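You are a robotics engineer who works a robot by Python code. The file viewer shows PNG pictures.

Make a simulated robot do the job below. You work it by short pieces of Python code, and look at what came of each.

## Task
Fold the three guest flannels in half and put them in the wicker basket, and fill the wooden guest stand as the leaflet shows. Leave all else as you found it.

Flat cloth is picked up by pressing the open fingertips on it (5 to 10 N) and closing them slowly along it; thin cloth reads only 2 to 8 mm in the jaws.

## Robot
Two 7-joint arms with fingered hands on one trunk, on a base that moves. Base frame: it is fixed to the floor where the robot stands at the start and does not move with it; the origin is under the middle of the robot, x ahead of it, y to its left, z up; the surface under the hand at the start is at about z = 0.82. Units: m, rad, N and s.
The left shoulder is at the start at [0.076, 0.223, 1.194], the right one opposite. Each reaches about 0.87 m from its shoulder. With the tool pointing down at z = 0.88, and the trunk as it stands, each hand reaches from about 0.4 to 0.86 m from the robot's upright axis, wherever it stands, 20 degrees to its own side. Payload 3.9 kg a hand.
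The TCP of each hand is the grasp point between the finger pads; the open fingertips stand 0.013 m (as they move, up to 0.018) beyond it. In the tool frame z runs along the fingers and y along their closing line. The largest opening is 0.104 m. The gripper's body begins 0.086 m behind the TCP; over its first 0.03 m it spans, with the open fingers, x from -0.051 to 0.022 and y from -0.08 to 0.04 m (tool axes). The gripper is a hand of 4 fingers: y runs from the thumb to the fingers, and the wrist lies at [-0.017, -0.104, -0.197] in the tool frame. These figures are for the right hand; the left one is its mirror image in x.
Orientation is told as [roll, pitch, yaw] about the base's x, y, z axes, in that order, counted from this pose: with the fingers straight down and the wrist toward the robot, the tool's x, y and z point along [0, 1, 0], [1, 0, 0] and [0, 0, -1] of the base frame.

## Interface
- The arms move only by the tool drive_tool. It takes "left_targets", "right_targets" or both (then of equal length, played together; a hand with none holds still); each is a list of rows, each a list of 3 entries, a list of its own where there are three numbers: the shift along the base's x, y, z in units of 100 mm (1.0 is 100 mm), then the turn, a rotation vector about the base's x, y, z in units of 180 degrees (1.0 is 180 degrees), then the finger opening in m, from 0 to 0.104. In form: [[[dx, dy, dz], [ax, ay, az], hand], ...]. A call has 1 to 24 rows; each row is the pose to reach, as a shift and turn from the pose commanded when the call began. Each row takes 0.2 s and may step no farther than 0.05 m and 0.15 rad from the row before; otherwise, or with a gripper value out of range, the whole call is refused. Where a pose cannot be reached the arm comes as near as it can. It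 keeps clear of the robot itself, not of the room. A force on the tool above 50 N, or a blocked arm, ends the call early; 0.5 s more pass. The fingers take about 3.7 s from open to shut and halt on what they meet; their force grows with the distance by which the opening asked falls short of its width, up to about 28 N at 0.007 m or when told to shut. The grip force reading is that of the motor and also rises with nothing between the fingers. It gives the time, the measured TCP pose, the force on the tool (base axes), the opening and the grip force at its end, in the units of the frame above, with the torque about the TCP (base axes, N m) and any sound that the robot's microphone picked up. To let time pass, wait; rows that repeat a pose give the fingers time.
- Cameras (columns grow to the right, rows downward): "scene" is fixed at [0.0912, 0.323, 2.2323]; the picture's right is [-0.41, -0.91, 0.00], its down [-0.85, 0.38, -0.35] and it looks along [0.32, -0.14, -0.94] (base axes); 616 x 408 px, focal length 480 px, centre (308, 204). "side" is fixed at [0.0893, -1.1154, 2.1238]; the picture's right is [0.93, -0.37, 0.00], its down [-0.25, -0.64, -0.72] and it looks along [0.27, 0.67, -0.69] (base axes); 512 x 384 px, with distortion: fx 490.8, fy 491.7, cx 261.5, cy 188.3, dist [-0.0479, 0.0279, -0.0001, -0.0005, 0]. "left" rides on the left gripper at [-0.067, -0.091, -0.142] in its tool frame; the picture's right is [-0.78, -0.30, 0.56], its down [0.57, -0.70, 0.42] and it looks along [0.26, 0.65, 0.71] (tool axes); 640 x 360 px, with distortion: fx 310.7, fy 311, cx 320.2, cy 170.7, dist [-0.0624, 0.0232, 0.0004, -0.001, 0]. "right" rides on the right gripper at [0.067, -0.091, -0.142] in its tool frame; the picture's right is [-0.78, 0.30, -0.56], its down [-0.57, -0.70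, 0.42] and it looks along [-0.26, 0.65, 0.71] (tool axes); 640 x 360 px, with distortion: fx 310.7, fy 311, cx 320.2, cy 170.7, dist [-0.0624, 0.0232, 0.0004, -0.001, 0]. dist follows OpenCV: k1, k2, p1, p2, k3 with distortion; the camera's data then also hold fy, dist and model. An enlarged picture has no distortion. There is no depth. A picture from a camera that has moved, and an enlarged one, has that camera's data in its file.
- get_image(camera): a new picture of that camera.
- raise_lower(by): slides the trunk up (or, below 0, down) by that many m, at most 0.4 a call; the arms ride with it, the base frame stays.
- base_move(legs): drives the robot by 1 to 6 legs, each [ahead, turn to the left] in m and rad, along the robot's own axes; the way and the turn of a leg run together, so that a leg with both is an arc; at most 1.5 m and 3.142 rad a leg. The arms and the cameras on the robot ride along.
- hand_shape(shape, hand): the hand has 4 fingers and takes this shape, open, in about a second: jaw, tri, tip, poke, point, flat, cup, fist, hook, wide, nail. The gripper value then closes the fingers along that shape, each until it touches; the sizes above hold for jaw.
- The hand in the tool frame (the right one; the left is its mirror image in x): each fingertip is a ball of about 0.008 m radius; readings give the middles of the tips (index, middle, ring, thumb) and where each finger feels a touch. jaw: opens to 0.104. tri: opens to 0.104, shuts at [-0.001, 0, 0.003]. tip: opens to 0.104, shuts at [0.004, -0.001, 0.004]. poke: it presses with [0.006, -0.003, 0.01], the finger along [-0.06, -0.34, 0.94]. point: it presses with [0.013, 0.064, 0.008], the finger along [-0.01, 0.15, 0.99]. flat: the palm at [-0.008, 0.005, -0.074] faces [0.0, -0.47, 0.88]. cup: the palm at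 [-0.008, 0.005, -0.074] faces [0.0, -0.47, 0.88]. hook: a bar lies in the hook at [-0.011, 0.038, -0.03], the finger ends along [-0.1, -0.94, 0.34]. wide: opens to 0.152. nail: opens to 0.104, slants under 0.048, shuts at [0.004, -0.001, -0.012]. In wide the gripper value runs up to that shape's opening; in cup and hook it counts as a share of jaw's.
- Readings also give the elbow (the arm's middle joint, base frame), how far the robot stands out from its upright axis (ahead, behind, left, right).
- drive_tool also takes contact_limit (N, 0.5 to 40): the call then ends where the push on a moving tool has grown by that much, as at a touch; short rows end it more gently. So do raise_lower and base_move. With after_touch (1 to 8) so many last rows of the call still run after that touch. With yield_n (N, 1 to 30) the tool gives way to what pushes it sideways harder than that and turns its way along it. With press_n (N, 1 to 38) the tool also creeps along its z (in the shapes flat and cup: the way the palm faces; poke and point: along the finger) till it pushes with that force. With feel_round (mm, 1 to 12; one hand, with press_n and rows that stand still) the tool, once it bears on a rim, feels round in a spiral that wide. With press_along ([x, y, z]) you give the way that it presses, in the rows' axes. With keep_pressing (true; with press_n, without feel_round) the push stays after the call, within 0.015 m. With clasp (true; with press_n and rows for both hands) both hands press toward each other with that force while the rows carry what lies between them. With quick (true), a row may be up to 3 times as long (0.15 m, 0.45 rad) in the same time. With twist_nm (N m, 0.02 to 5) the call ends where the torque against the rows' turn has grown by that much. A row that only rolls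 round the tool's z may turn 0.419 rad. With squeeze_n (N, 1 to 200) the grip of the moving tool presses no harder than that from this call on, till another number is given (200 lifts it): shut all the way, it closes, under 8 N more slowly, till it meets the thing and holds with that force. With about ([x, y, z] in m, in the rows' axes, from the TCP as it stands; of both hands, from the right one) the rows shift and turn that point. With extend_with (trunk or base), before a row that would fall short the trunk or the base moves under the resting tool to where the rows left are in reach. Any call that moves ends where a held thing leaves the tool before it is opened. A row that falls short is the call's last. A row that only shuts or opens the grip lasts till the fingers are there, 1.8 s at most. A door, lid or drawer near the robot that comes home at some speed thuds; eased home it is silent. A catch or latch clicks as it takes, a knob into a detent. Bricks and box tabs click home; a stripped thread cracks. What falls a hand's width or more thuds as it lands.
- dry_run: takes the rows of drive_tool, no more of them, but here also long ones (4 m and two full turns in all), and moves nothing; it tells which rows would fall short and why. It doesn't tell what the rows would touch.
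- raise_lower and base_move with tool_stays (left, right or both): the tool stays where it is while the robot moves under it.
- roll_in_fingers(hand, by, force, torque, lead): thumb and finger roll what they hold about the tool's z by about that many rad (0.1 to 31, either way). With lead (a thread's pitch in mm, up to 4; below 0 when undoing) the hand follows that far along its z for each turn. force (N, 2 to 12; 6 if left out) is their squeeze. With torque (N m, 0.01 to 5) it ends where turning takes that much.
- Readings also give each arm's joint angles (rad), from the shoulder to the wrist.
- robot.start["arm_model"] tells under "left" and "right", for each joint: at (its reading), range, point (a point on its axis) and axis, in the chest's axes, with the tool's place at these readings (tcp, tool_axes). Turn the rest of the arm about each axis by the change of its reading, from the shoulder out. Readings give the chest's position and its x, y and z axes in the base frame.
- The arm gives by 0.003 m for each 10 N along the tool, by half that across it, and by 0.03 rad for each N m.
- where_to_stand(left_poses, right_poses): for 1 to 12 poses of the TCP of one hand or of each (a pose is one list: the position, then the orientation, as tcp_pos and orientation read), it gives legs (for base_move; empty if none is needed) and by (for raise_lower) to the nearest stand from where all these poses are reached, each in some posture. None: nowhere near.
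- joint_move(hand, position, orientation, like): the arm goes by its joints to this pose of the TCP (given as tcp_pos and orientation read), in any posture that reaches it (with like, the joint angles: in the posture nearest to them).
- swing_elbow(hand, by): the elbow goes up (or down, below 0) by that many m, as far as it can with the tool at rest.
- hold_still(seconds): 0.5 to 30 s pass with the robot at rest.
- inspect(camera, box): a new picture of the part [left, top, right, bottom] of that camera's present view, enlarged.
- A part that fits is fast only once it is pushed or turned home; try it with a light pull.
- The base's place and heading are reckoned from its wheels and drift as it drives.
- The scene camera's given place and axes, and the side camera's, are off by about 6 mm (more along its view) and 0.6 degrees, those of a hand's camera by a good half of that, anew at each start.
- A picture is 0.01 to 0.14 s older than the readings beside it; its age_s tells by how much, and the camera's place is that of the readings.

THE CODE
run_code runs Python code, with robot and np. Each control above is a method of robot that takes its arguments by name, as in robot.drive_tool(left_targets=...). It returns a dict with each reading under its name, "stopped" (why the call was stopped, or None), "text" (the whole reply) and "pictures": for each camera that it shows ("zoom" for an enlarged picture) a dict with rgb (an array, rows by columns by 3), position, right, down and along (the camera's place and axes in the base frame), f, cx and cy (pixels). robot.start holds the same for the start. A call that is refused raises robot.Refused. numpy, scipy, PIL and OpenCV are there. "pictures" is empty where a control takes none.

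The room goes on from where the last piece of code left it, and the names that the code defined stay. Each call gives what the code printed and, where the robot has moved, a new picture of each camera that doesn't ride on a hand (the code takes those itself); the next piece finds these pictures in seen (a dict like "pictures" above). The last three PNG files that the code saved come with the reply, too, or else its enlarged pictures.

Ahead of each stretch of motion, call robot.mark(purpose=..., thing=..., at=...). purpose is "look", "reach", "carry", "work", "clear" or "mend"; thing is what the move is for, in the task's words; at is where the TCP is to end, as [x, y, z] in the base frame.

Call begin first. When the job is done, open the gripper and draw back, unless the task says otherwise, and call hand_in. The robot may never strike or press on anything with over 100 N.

Request:
begin()

```text
The code runs in /workdir/runs/start0.
time: 0.0
left_tcp_pos: [0.4607, 0.2082, 1.0348]
left_orientation: [0.002, 0.005, 0.009]
left_contact_force: [0.0, 0.0, 0.0]
left_moment: [0.0, 0.0, 0.0]
left_finger_gap: 0.1037
left_gripper_force: 0.1
left_shape: jaw
left_fingertips: [[-0.0124, 0.0587, 0.0031], [0.0108, 0.0605, 0.0039], [0.0344, 0.0601, 0.0002], [0.0003, -0.06, 0.0006]]
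left_joint angles: [0.283, 0.499, -0.194, 2.506, 0.372, -2.005, 0.62]
left_elbow: [0.183, 0.3501, 0.9561]
right_tcp_pos: [0.4724, -0.2043, 1.0349]
right_orientation: [-0.004, 0.005, -0.007]
right_contact_force: [0.0, 0.0, 0.0]
right_moment: [0.0, 0.0, 0.0]
right_finger_gap: 0.1037
right_gripper_force: 0.0
right_shape: jaw
right_fingertips: [[0.0116, 0.0589, 0.0028], [-0.0106, 0.0595, 0.0045], [-0.0351, 0.058, -0.0008], [-0.0004, -0.0609, 0.0009]]
right_joint angles: [0.314, 0.525, -0.213, 2.47, 0.391, -1.981, 0.646]
right_elbow: [0.1918, -0.356, 0.963]
trunk travel left (down, up): [-0.646, 0.294]
robot x, y, heading: [0.0012, -0.003, 0.004]
stands out: [0.55, 0.24, 0.42, 0.43]
chest position: [0.0002, -0.0001, 1.1933]
chest axes: [[1.0, 0.0, -0.0001], [0.0, 1.0, 0.0], [0.0001, 0.0, 1.0]]
at 0 s; pictures: scene, side
```

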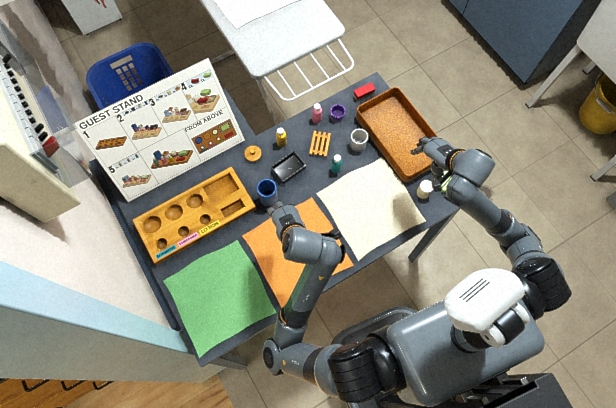

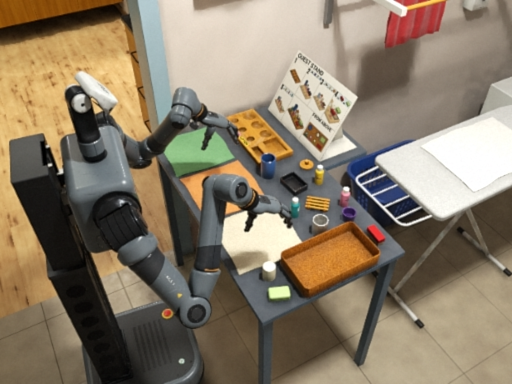

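```python
from PIL import Image
import cv2, json
def save(p,name,scale=1):
    im=Image.fromarray(p['rgb'].astype(np.uint8))
    if scale!=1: im=im.resize((int(im.width*scale),int(im.height*scale)),Image.LANCZOS)
    im.save(name)
r=robot.inspect(camera='scene',box=[70,50,250,205]); z1=r['pictures']['zoom']; print(z1['rgb'].shape, {k:v for k,v in z1.items() if k!='rgb'}); save(z1,'a.png')
r=robot.inspect(camera='side',box=[260,45,370,165]); z2=r['pictures']['zoom']; save(z2,'b.png')
r=robot.inspect(camera='scene',box=[230,75,450,225]); z3=r['pictures']['zoom']; save(z3,'c.png')
print(robot.start.keys())
print(robot.start['arm_model'])
```

```text
(408, 616, 3) {'position': array([0.0912, 0.323 , 2.2323]), 'right': array([-0.4093, -0.9124,  0.    ]), 'down': array([-0.8545,  0.3833, -0.3506]), 'along': array([ 0.3199, -0.1435, -0.9365]), 'f': 1263.5, 'cx': 697.6, 'cy': 405.4, 'age_s': 0.05}
dict_keys(['stopped', 'text', 'time', 'left_tcp_pos', 'left_orientation', 'left_contact_force', 'left_moment', 'left_finger_gap', 'left_gripper_force', 'left_shape', 'left_fingertips', 'left_joint angles', 'left_elbow', 'right_tcp_pos', 'right_orientation', 'right_contact_force', 'right_moment', 'right_finger_gap', 'right_gripper_force', 'right_shape', 'right_fingertips', 'right_joint angles', 'right_elbow', 'trunk travel left (down, up)', 'robot x, y, heading', 'stands out', 'chest position', 'chest axes', 'pictures', 'arm_model'])
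{'left': {'at': [0.28327, 0.49916, -0.19391, 2.50577, 0.37123, -2.00486, 0.61942], 'range': [[-1.15192, 2.96706], [-0.40143, 2.56563], [-2.56563, 2.56563], [0.03491, 2.51327], [-2.86234, 2.86234], [-2.00713, 2.00713], [-3.00197, 3.00197]], 'point': [[0.0698, 0.1535, 0.0001], [0.0756, 0.2228, 0.0009], [0.0993, 0.2633, -0.0721], [0.1832, 0.3504, -0.2371], [0.2486, 0.2955, -0.163], [0.3568, 0.2242, 0.0387], [0.3897, 0.2245, -0.0054]], 'axis': [[0.0, -0.9553, -0.2955], [0.9601, -0.0826, 0.2671], [-0.274, -0.4672, 0.8406], [-0.1307, -0.8479, -0.5138], [-0.3454, 0.5248, -0.778], [-0.4589, -0.8176, -0.3477], [-0.5975, -0.0057, 0.8019]], 'slides': [False, False, False, False, False, False, False], 'tcp': [0.4604, 0.2084, -0.1584], 'tool_axes': [[-0.0082, 1.0, 0.001], [1.0, 0.0082, -0.0054], [-0.0054, 0.001, -1.0]]}, 'right': {'at': [0.31468, 0.52587, -0.21363, 2.46894, 0.3906, -1.98112, 0.64525], 'range': [[-1.15192, 2.96706], [-0.40143, 2.56563], [-2.56563, 2.56563], [0.03491, 2.51327], [-2.86234, 2.86234], [-2.00713, 2.00713], [-3.00197, 3.00197]], 'point': [[0.0698, -0.1535, 0.0001], [0.0762, -0.2228, 0.001], [0.1024, -0.2651, -0.07], [0.1916, -0.3557, -0.2303], [0.2576, -0.2982, -0.1588], [0.3685, -0.2195, 0.0388], [0.4014, -0.2199, -0.0053]], 'axis': [[0.0, -0.9553, 0.2955], [-0.9509, -0.0915, -0.2958], [0.3017, -0.4878, -0.8191], [0.1338, -0.829, 0.543], [0.3521, 0.552, 0.7559], [0.4765, -0.8008, 0.3628], [0.5983, -0.007, -0.8013]], 'slides': [False, False, False, False, False, False, False], 'tcp': [0.4722, -0.2042, -0.1583], 'tool_axes': [[0.0067, 1.0, -0.0038], [1.0, -0.0067, -0.0044], [-0.0044, -0.0037, -1.0]]}}
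at 0 s; pictures: a.png, b.png, c.png
```

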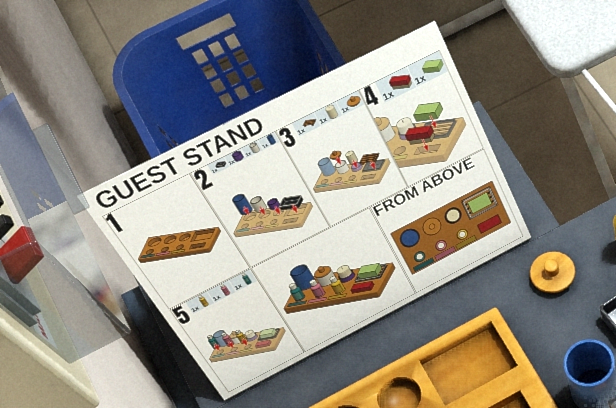

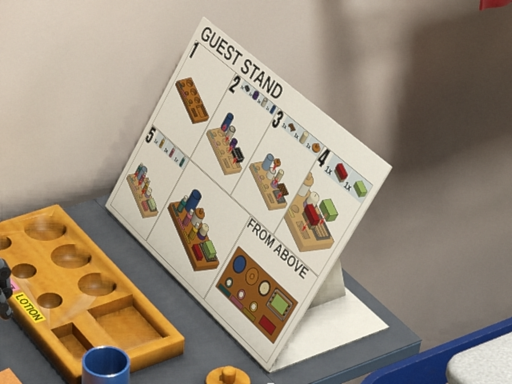

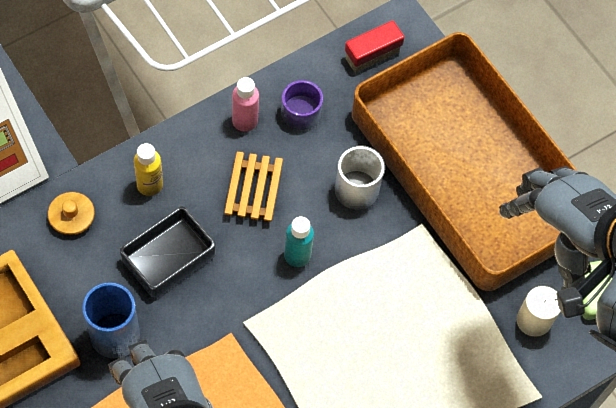

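```python
def zoom(cam,box,name=None,scale=1):
    r=robot.inspect(camera=cam,box=box); z=r['pictures']['zoom']
    if name: save(z,name,scale)
    return z
zoom('scene',[118,88,178,142],'a.png',2)
zoom('scene',[148,72,208,126],'b.png',2)
zoom('scene',[172,62,232,116],'c.png',2)
```

```text
at 0 s; pictures: a.png, b.png, c.png
```

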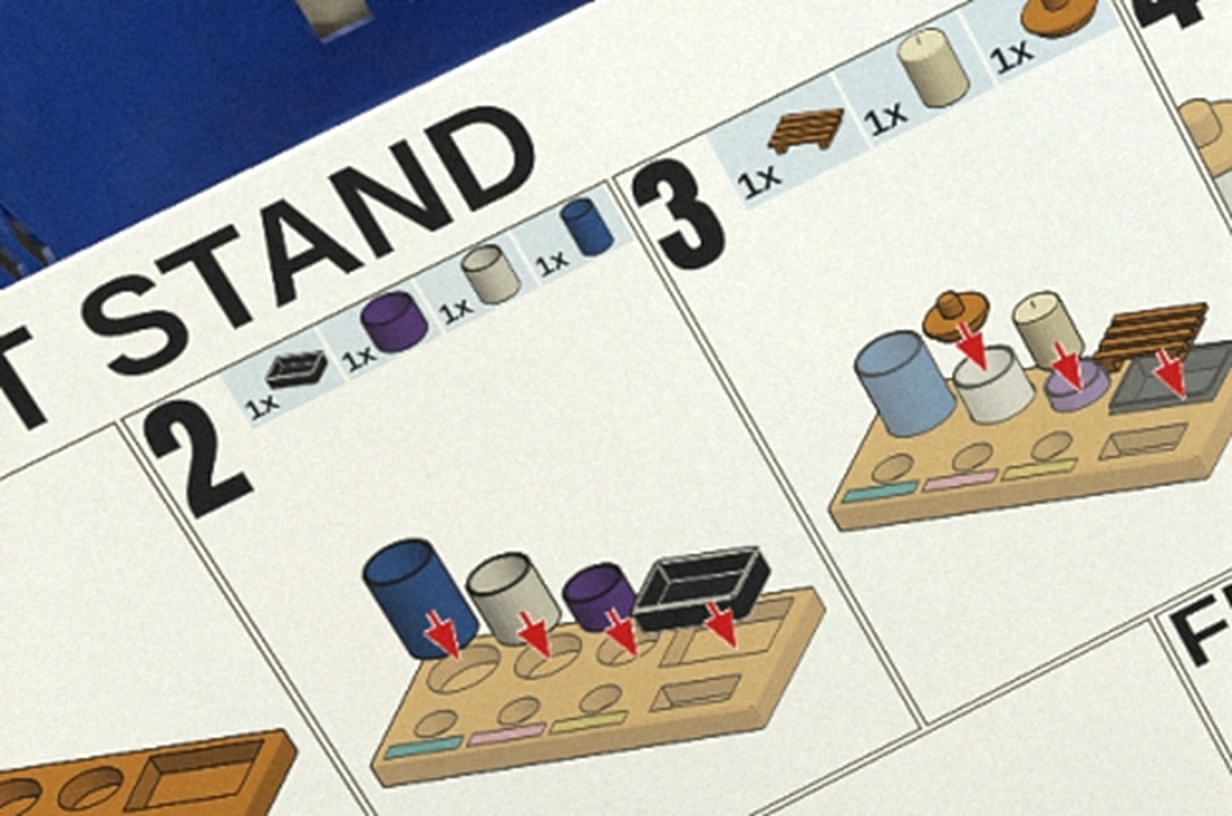

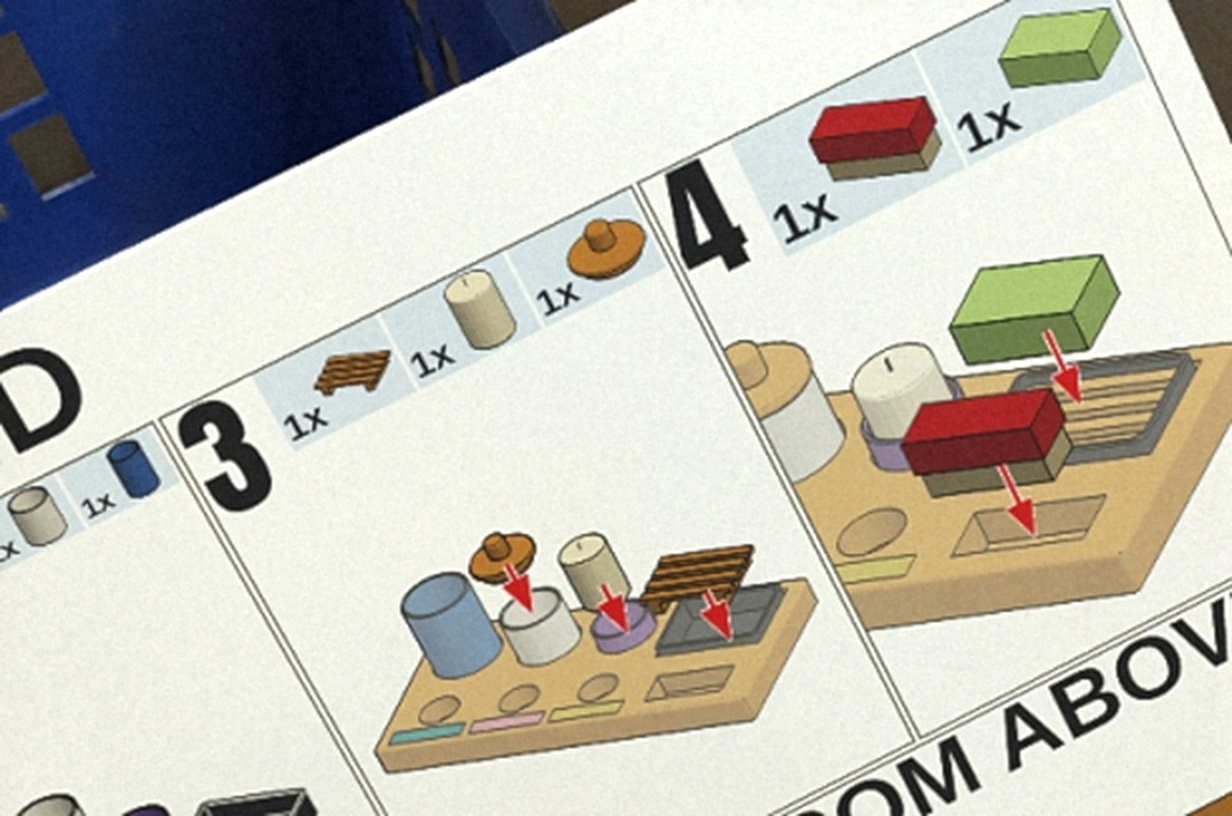

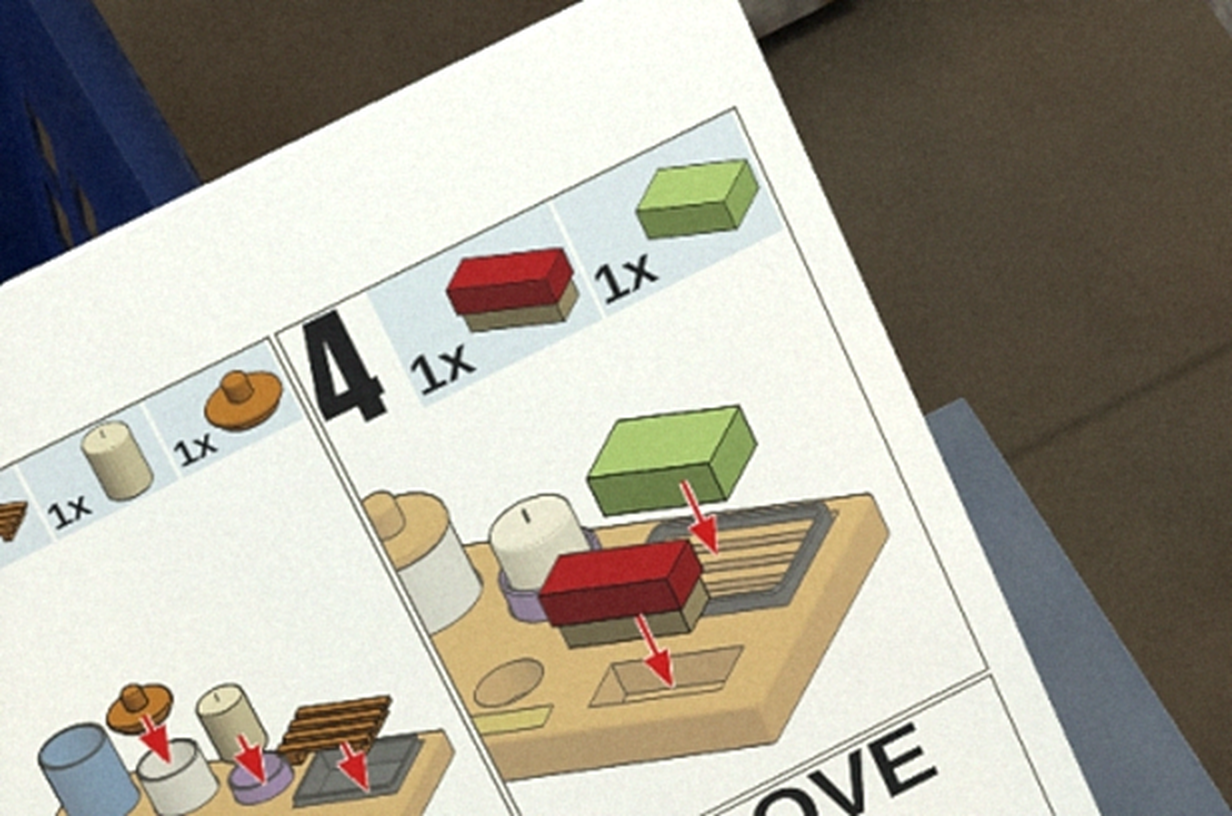

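```python
zoom('scene',[105,145,165,199],'a.png',2)
zoom('scene',[142,128,202,182],'b.png',2)
zoom('scene',[182,108,242,162],'c.png',2)
```

```text
at 0 s; pictures: a.png, b.png, c.png
```

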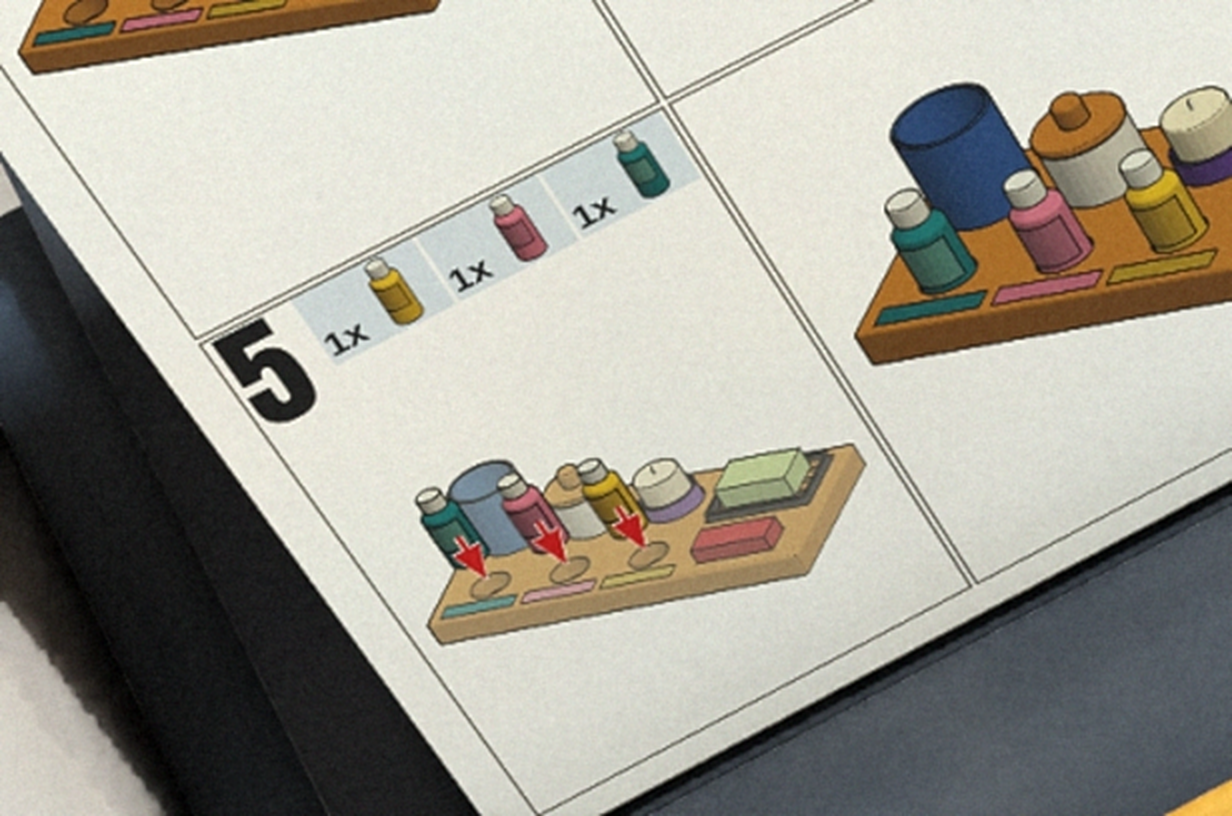

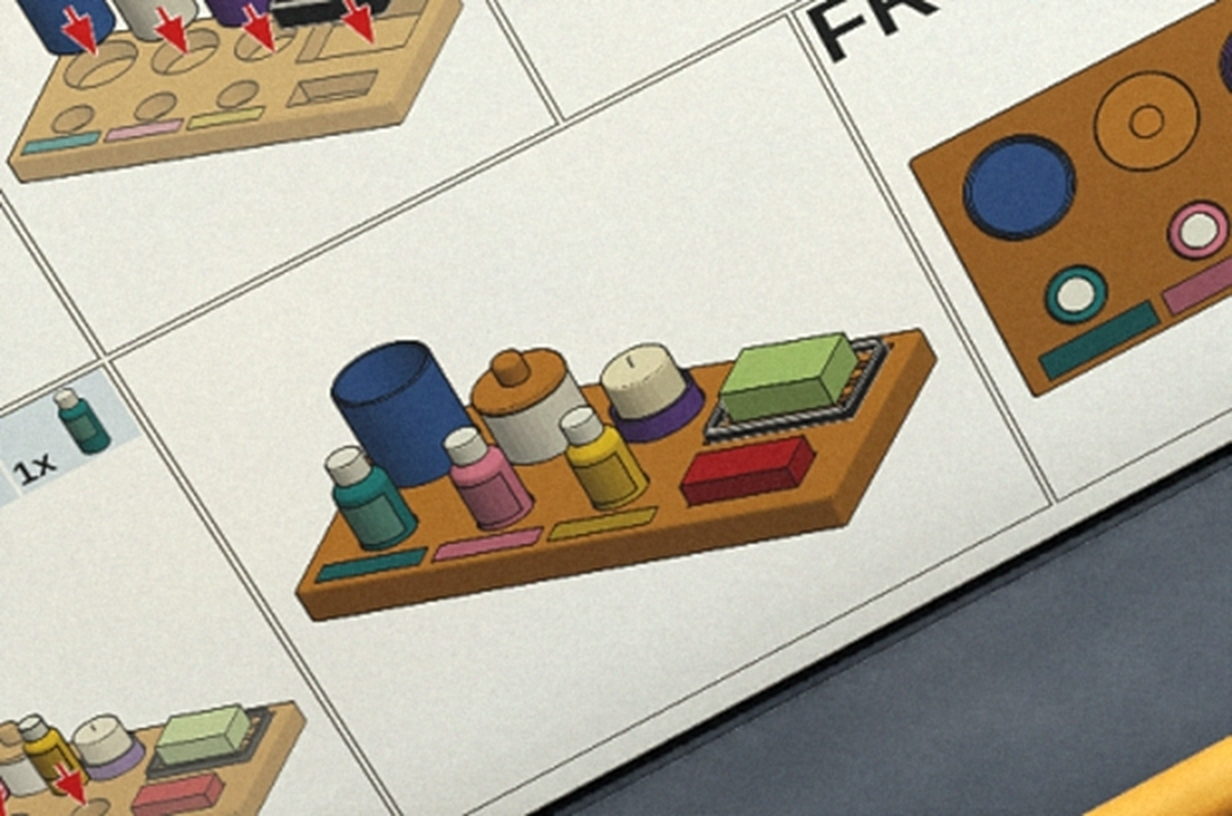

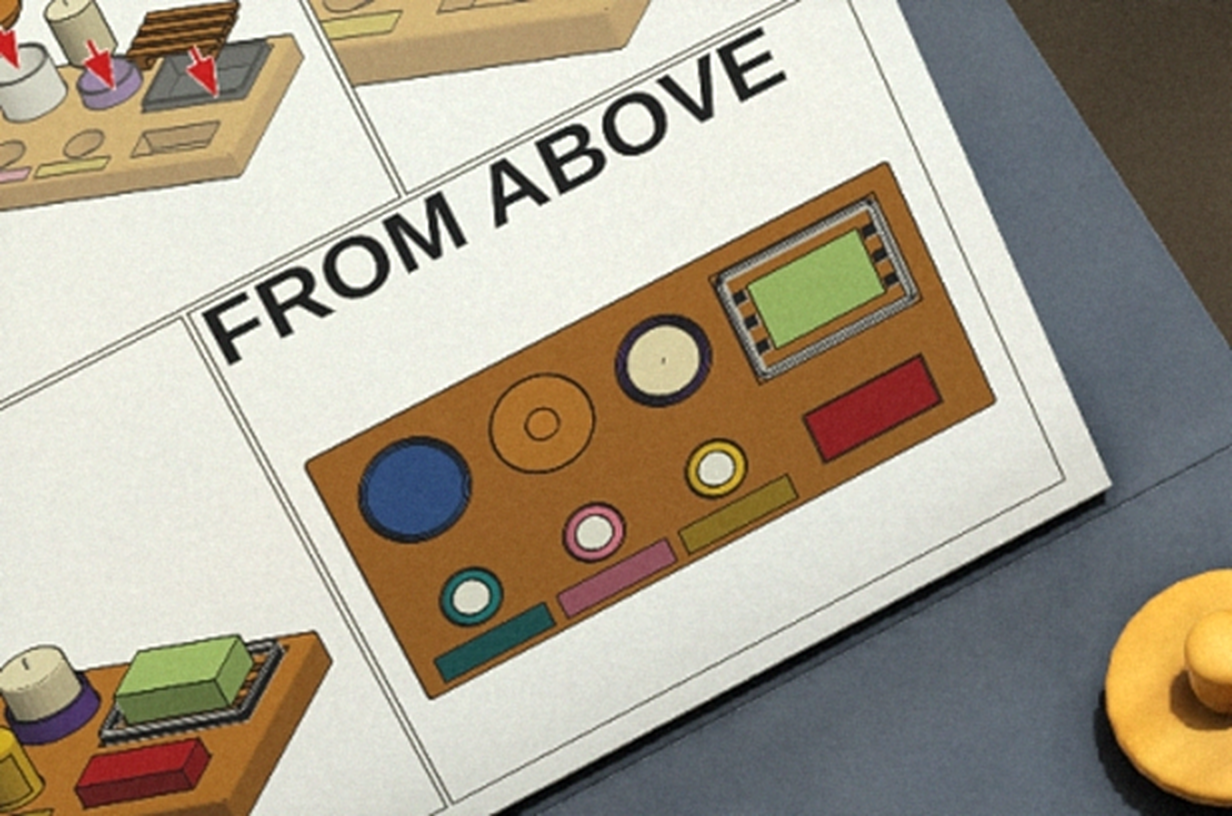

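```python
zs=zoom('scene',[125,160,265,270],'a.png',2)
zf=zoom('scene',[150,150,450,360],'b.png',2)
zq=zoom('side',[150,95,410,320],'c.png',2.4)
print(robot.start['pictures'].keys())
```

```text
dict_keys(['scene', 'right', 'left', 'side'])
at 0 s; pictures: a.png, b.png, c.png
```

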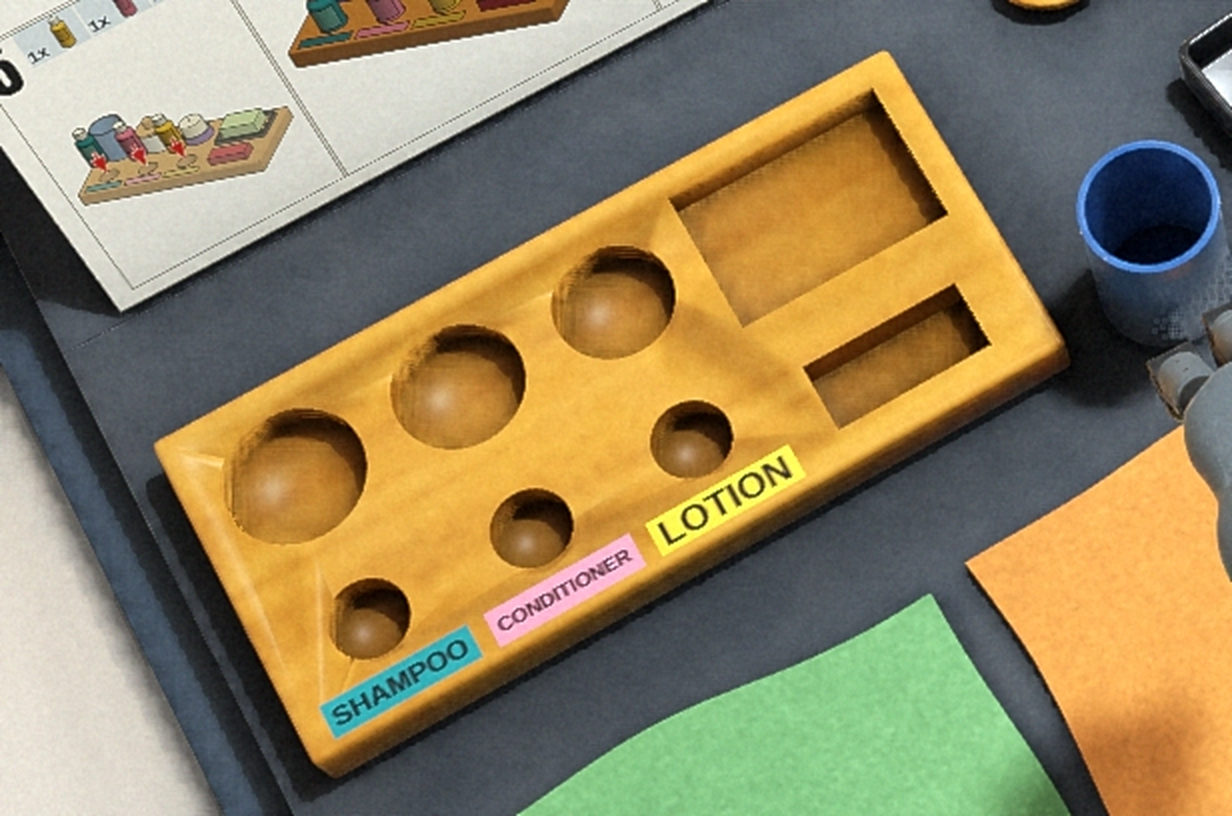

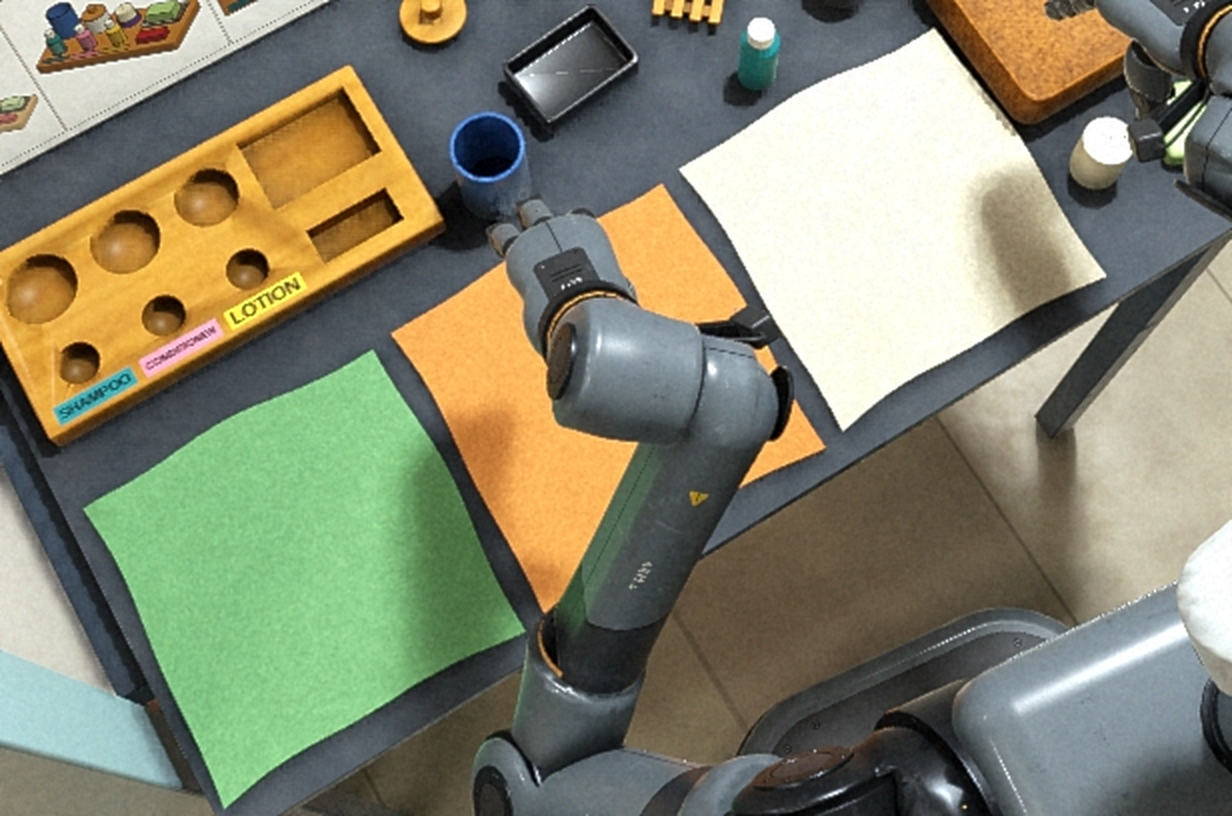

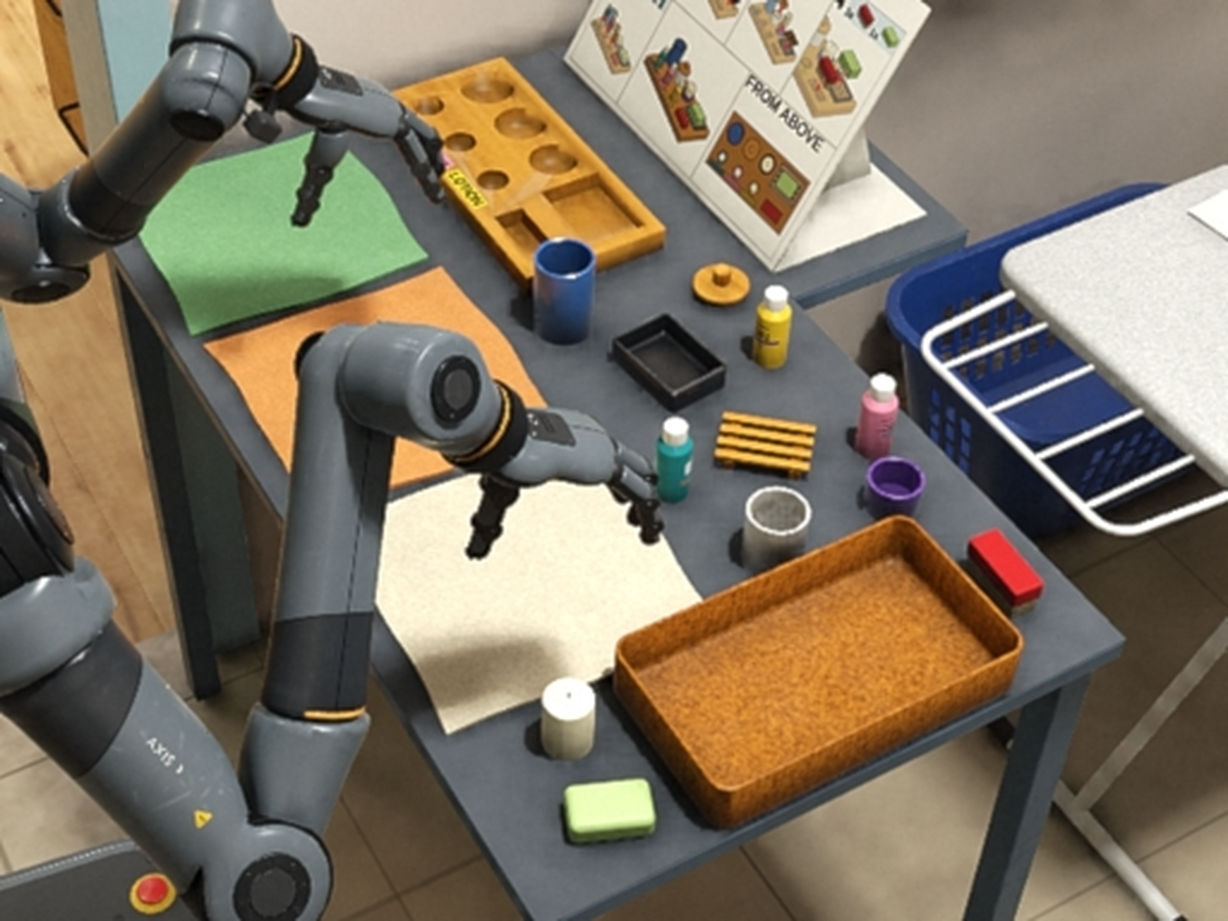

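```python
P0=robot.start['pictures']
for k in P0: print(k,{kk:v for kk,v in P0[k].items() if kk!='rgb'})
L0=robot.get_image(camera='left')['pictures']['left']; R0=robot.get_image(camera='right')['pictures']['right']
save(L0,'a.png',2); save(R0,'b.png',2)
def proj(p,X):
    X=np.atleast_2d(np.array(X,float)); d=X-np.array(p['position'])
    r,dn,al=np.array(p['right']),np.array(p['down']),np.array(p['along'])
    x=d@r/(d@al); y=d@dn/(d@al)
    if p.get('dist') is not None:
        k1,k2,p1,p2,k3=p['dist']; r2=x*x+y*y; f=1+k1*r2+k2*r2**2+k3*r2**3
        x,y=x*f+2*p1*x*y+p2*(r2+2*x*x), y*f+p1*(r2+2*y*y)+2*p2*x*y
    return np.stack([p['cx']+p['f']*x,p['cy']+p.get('fy',p['f'])*y],1)
def ray(p,u,v):
    fy=p.get('fy',p['f'])
    if p.get('dist') is not None:
        K=np.array([[p['f'],0,p['cx']],[0,fy,p['cy']],[0,0,1.]])
        x,y=cv2.undistortPoints(np.array([[[u,v]]],float),K,np.array(p['dist'],float))[0,0]
    else: x,y=(u-p['cx'])/p['f'],(v-p['cy'])/fy
    d=np.array(p['along'])+x*np.array(p['right'])+y*np.array(p['down'])
    return np.array(p['position'],float),d/np.linalg.norm(d)
def onz(p,u,v,z):
    o,d=ray(p,u,v); return o+d*(z-o[2])/d[2]
def tri(*obs):
    A=np.zeros((3,3));b=np.zeros(3);R=[]
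    for p,u,v in obs:
        o,d=ray(p,u,v);M=np.eye(3)-np.outer(d,d);A+=M;b+=M@o;R.append((o,M))
    X=np.linalg.solve(A,b); return X,[float(np.linalg.norm(M@(X-o))) for o,M in R]
def ortho(p,z,xr,yr,res=0.001,grid=0.05):
    xs=np.arange(xr[1],xr[0],-res); ys=np.arange(yr[1],yr[0],-res)
    Y,X=np.meshgrid(ys,xs); uv=proj(p,np.stack([X.ravel(),Y.ravel(),np.full(X.size,z)],1))
    im=cv2.remap(p['rgb'].astype(np.uint8),(uv[:,0].reshape(X.shape)-0.5).astype(np.float32),(uv[:,1].reshape(X.shape)-0.5).astype(np.float32),cv2.INTER_CUBIC)
    im=np.ascontiguousarray(im)
    if grid:
        ov=im.copy()
        for x in np.arange(np.ceil(xr[0]/grid)*grid,xr[1],grid):
            i=int(round((xr[1]-x)/res)); cv2.line(ov,(0,i),(im.shape[1],i),(255,255,0),1); cv2.putText(im,'%.2f'%x,(2,i-2),0,0.4,(255,0,0),1);cv2.putText(ov,'%.2f'%x,(2,i-2),0,0.4,(255,0,0),1)
        for y in np.arange(np.ceil(yr[0]/grid)*grid,yr[1],grid):
            j=int(round((yr[1]-y)/res)); cv2.line(ov,(j,0),(j,im.shape[0]),(255,255,0),1); cv2.putText(im,'%.2f'%y,(j+2,12),0,0.4,(255,0,0),1);cv2.putText(ov,'%.2f'%y,(j+2,12),0,0.4,(255,0,0),1)
        im=cv2.addWeighted(im,0.65,ov,0.35,0)
    return im
zt=zoom('scene',[110,60,480,370])
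Image.fromarray(ortho(zt,0.82,(0.2,1.0),(-0.5,0.8),0.001)).save('c.png')
```

```text
scene {'position': array([0.0912, 0.323 , 2.2323]), 'right': array([-0.4093, -0.9124,  0.    ]), 'down': array([-0.8545,  0.3833, -0.3506]), 'along': array([ 0.3199, -0.1435, -0.9365]), 'f': 480.0, 'cx': 308.0, 'cy': 204.0, 'age_s': 0.05}
right {'position': array([ 0.3826, -0.1371,  1.1775]), 'right': array([ 0.2919, -0.776 ,  0.559 ]), 'down': array([-0.7077, -0.5685, -0.4195]), 'along': array([ 0.6434, -0.2731, -0.7151]), 'f': 310.7, 'cx': 320.2, 'cy': 170.7, 'fy': 311.0, 'dist': array([-0.0624,  0.0232,  0.0004, -0.001 ,  0.    ]), 'model': 'radial', 'age_s': 0.046}
left {'position': array([0.3715, 0.1398, 1.1769]), 'right': array([-0.294 , -0.7773, -0.5563]), 'down': array([-0.7072,  0.5684, -0.4205]), 'along': array([ 0.6431,  0.2698, -0.7168]), 'f': 310.7, 'cx': 320.2, 'cy': 170.7, 'fy': 311.0, 'dist': array([-0.0624,  0.0232,  0.0004, -0.001 ,  0.    ]), 'model': 'radial', 'age_s': 0.029}
side {'position': array([ 0.0893, -1.1154,  2.1238]), 'right': array([ 0.9304, -0.3665,  0.    ]), 'down': array([-0.2532, -0.6427, -0.723 ]), 'along': array([ 0.265 ,  0.6727, -0.6908]), 'f': 490.8, 'cx': 261.5, 'cy': 188.3, 'fy': 491.7, 'dist': array([-0.0479,  0.0279, -0.0001, -0.0005,  0.    ]), 'model': 'radial', 'age_s': 0.042}
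at 0 s; pictures: a.png, b.png, c.png
```

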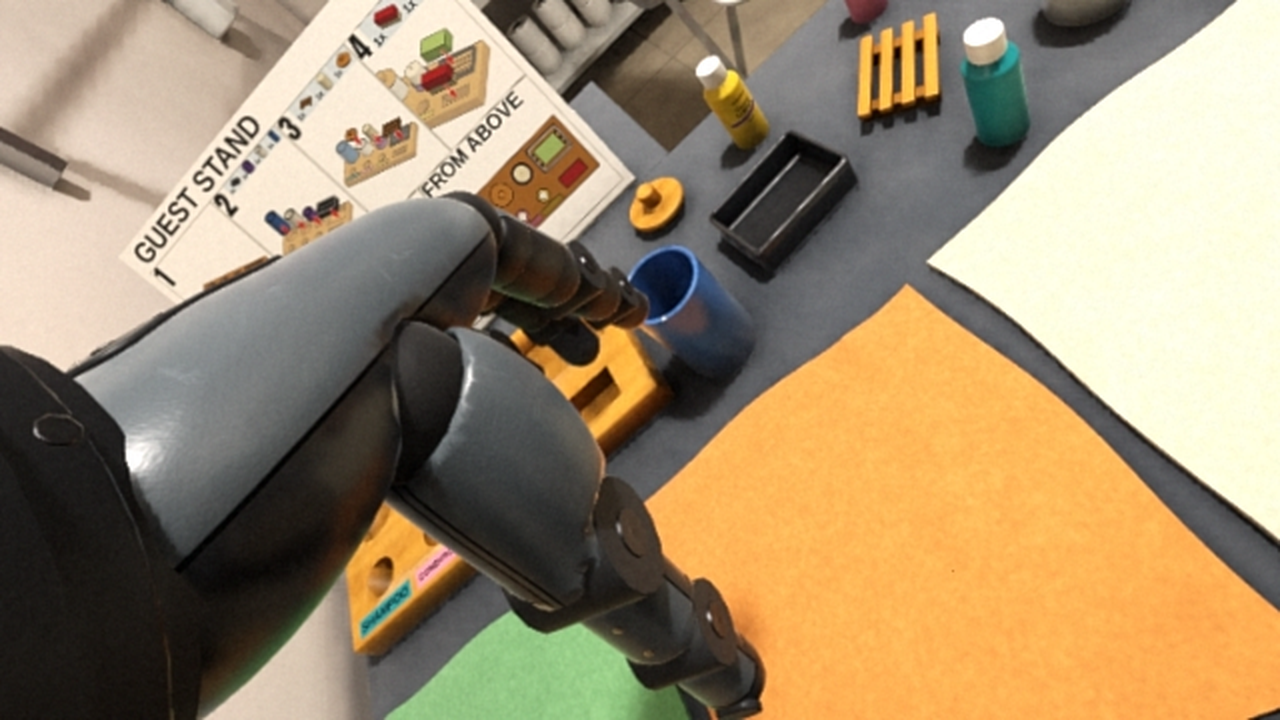

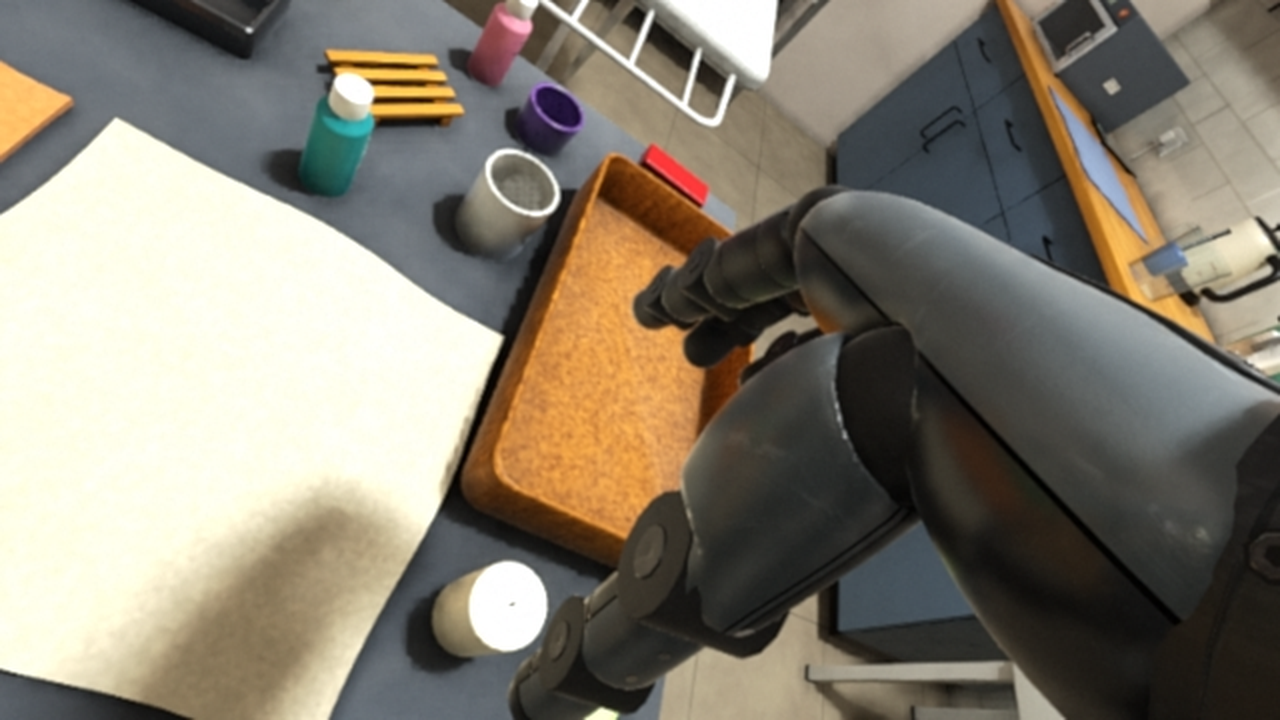

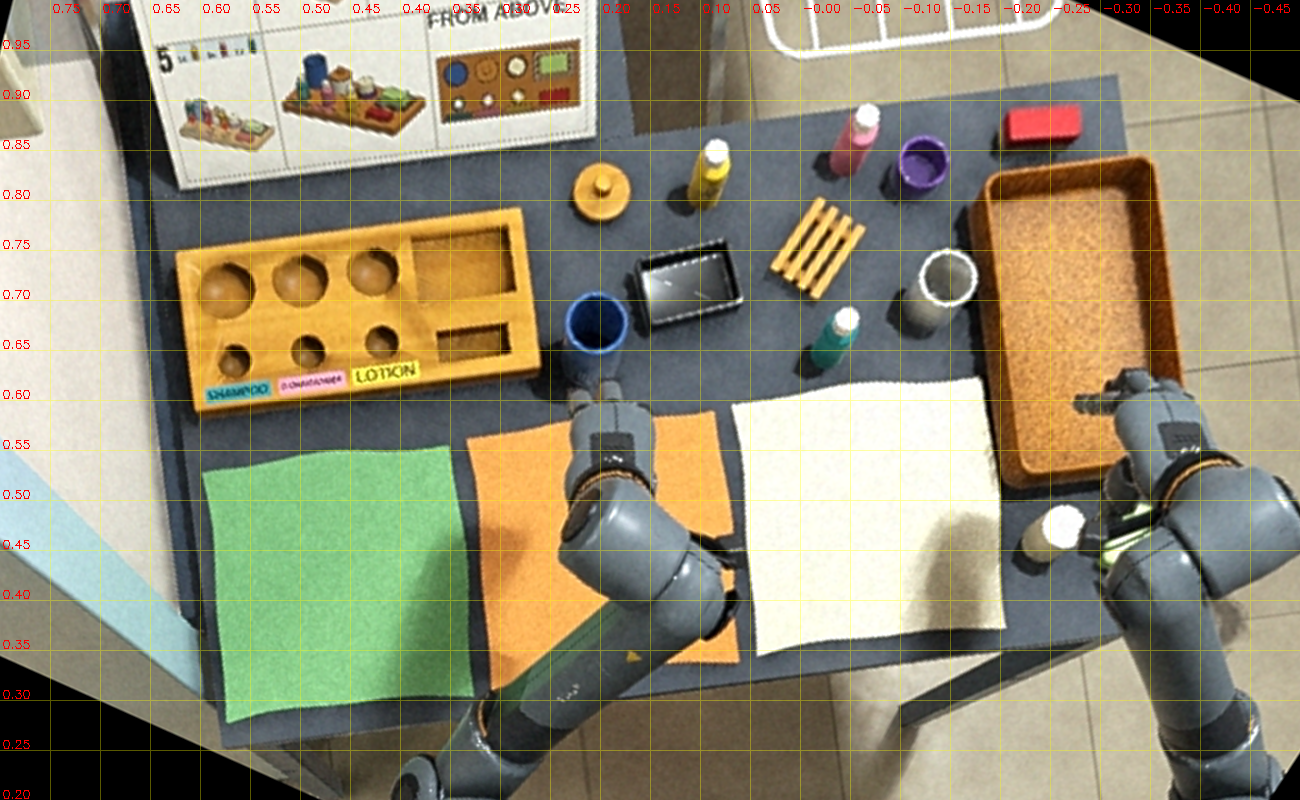

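```python
Z={}
def gridsave(z,name,scale=2,step=50):
    im=cv2.resize(z['rgb'].astype(np.uint8),None,fx=scale,fy=scale,interpolation=cv2.INTER_CUBIC)
    Image.fromarray(im).save(name)
Z['s1']=zoom('scene',[235,115,345,215],'a.png',2)
Z['s2']=zoom('scene',[295,78,405,180],'b.png',2)
Z['d1']=zoom('side',[250,145,365,235],'c.png',2.5)
for k in Z: print(k,Z[k]['f'],Z[k]['cx'],Z[k]['cy'],Z[k]['rgb'].shape, Z[k]['along'])
```

```text
s1 1958.4 381.4 363.1 (408, 616, 3) [ 0.3199 -0.1435 -0.9365]
s2 1920.0 140.0 504.0 (408, 616, 3) [ 0.3199 -0.1435 -0.9365]
d1 2091.4 59.3 184.6 (384, 512, 3) [ 0.265   0.6727 -0.6908]
at 0 s; pictures: a.png, b.png, c.png
```

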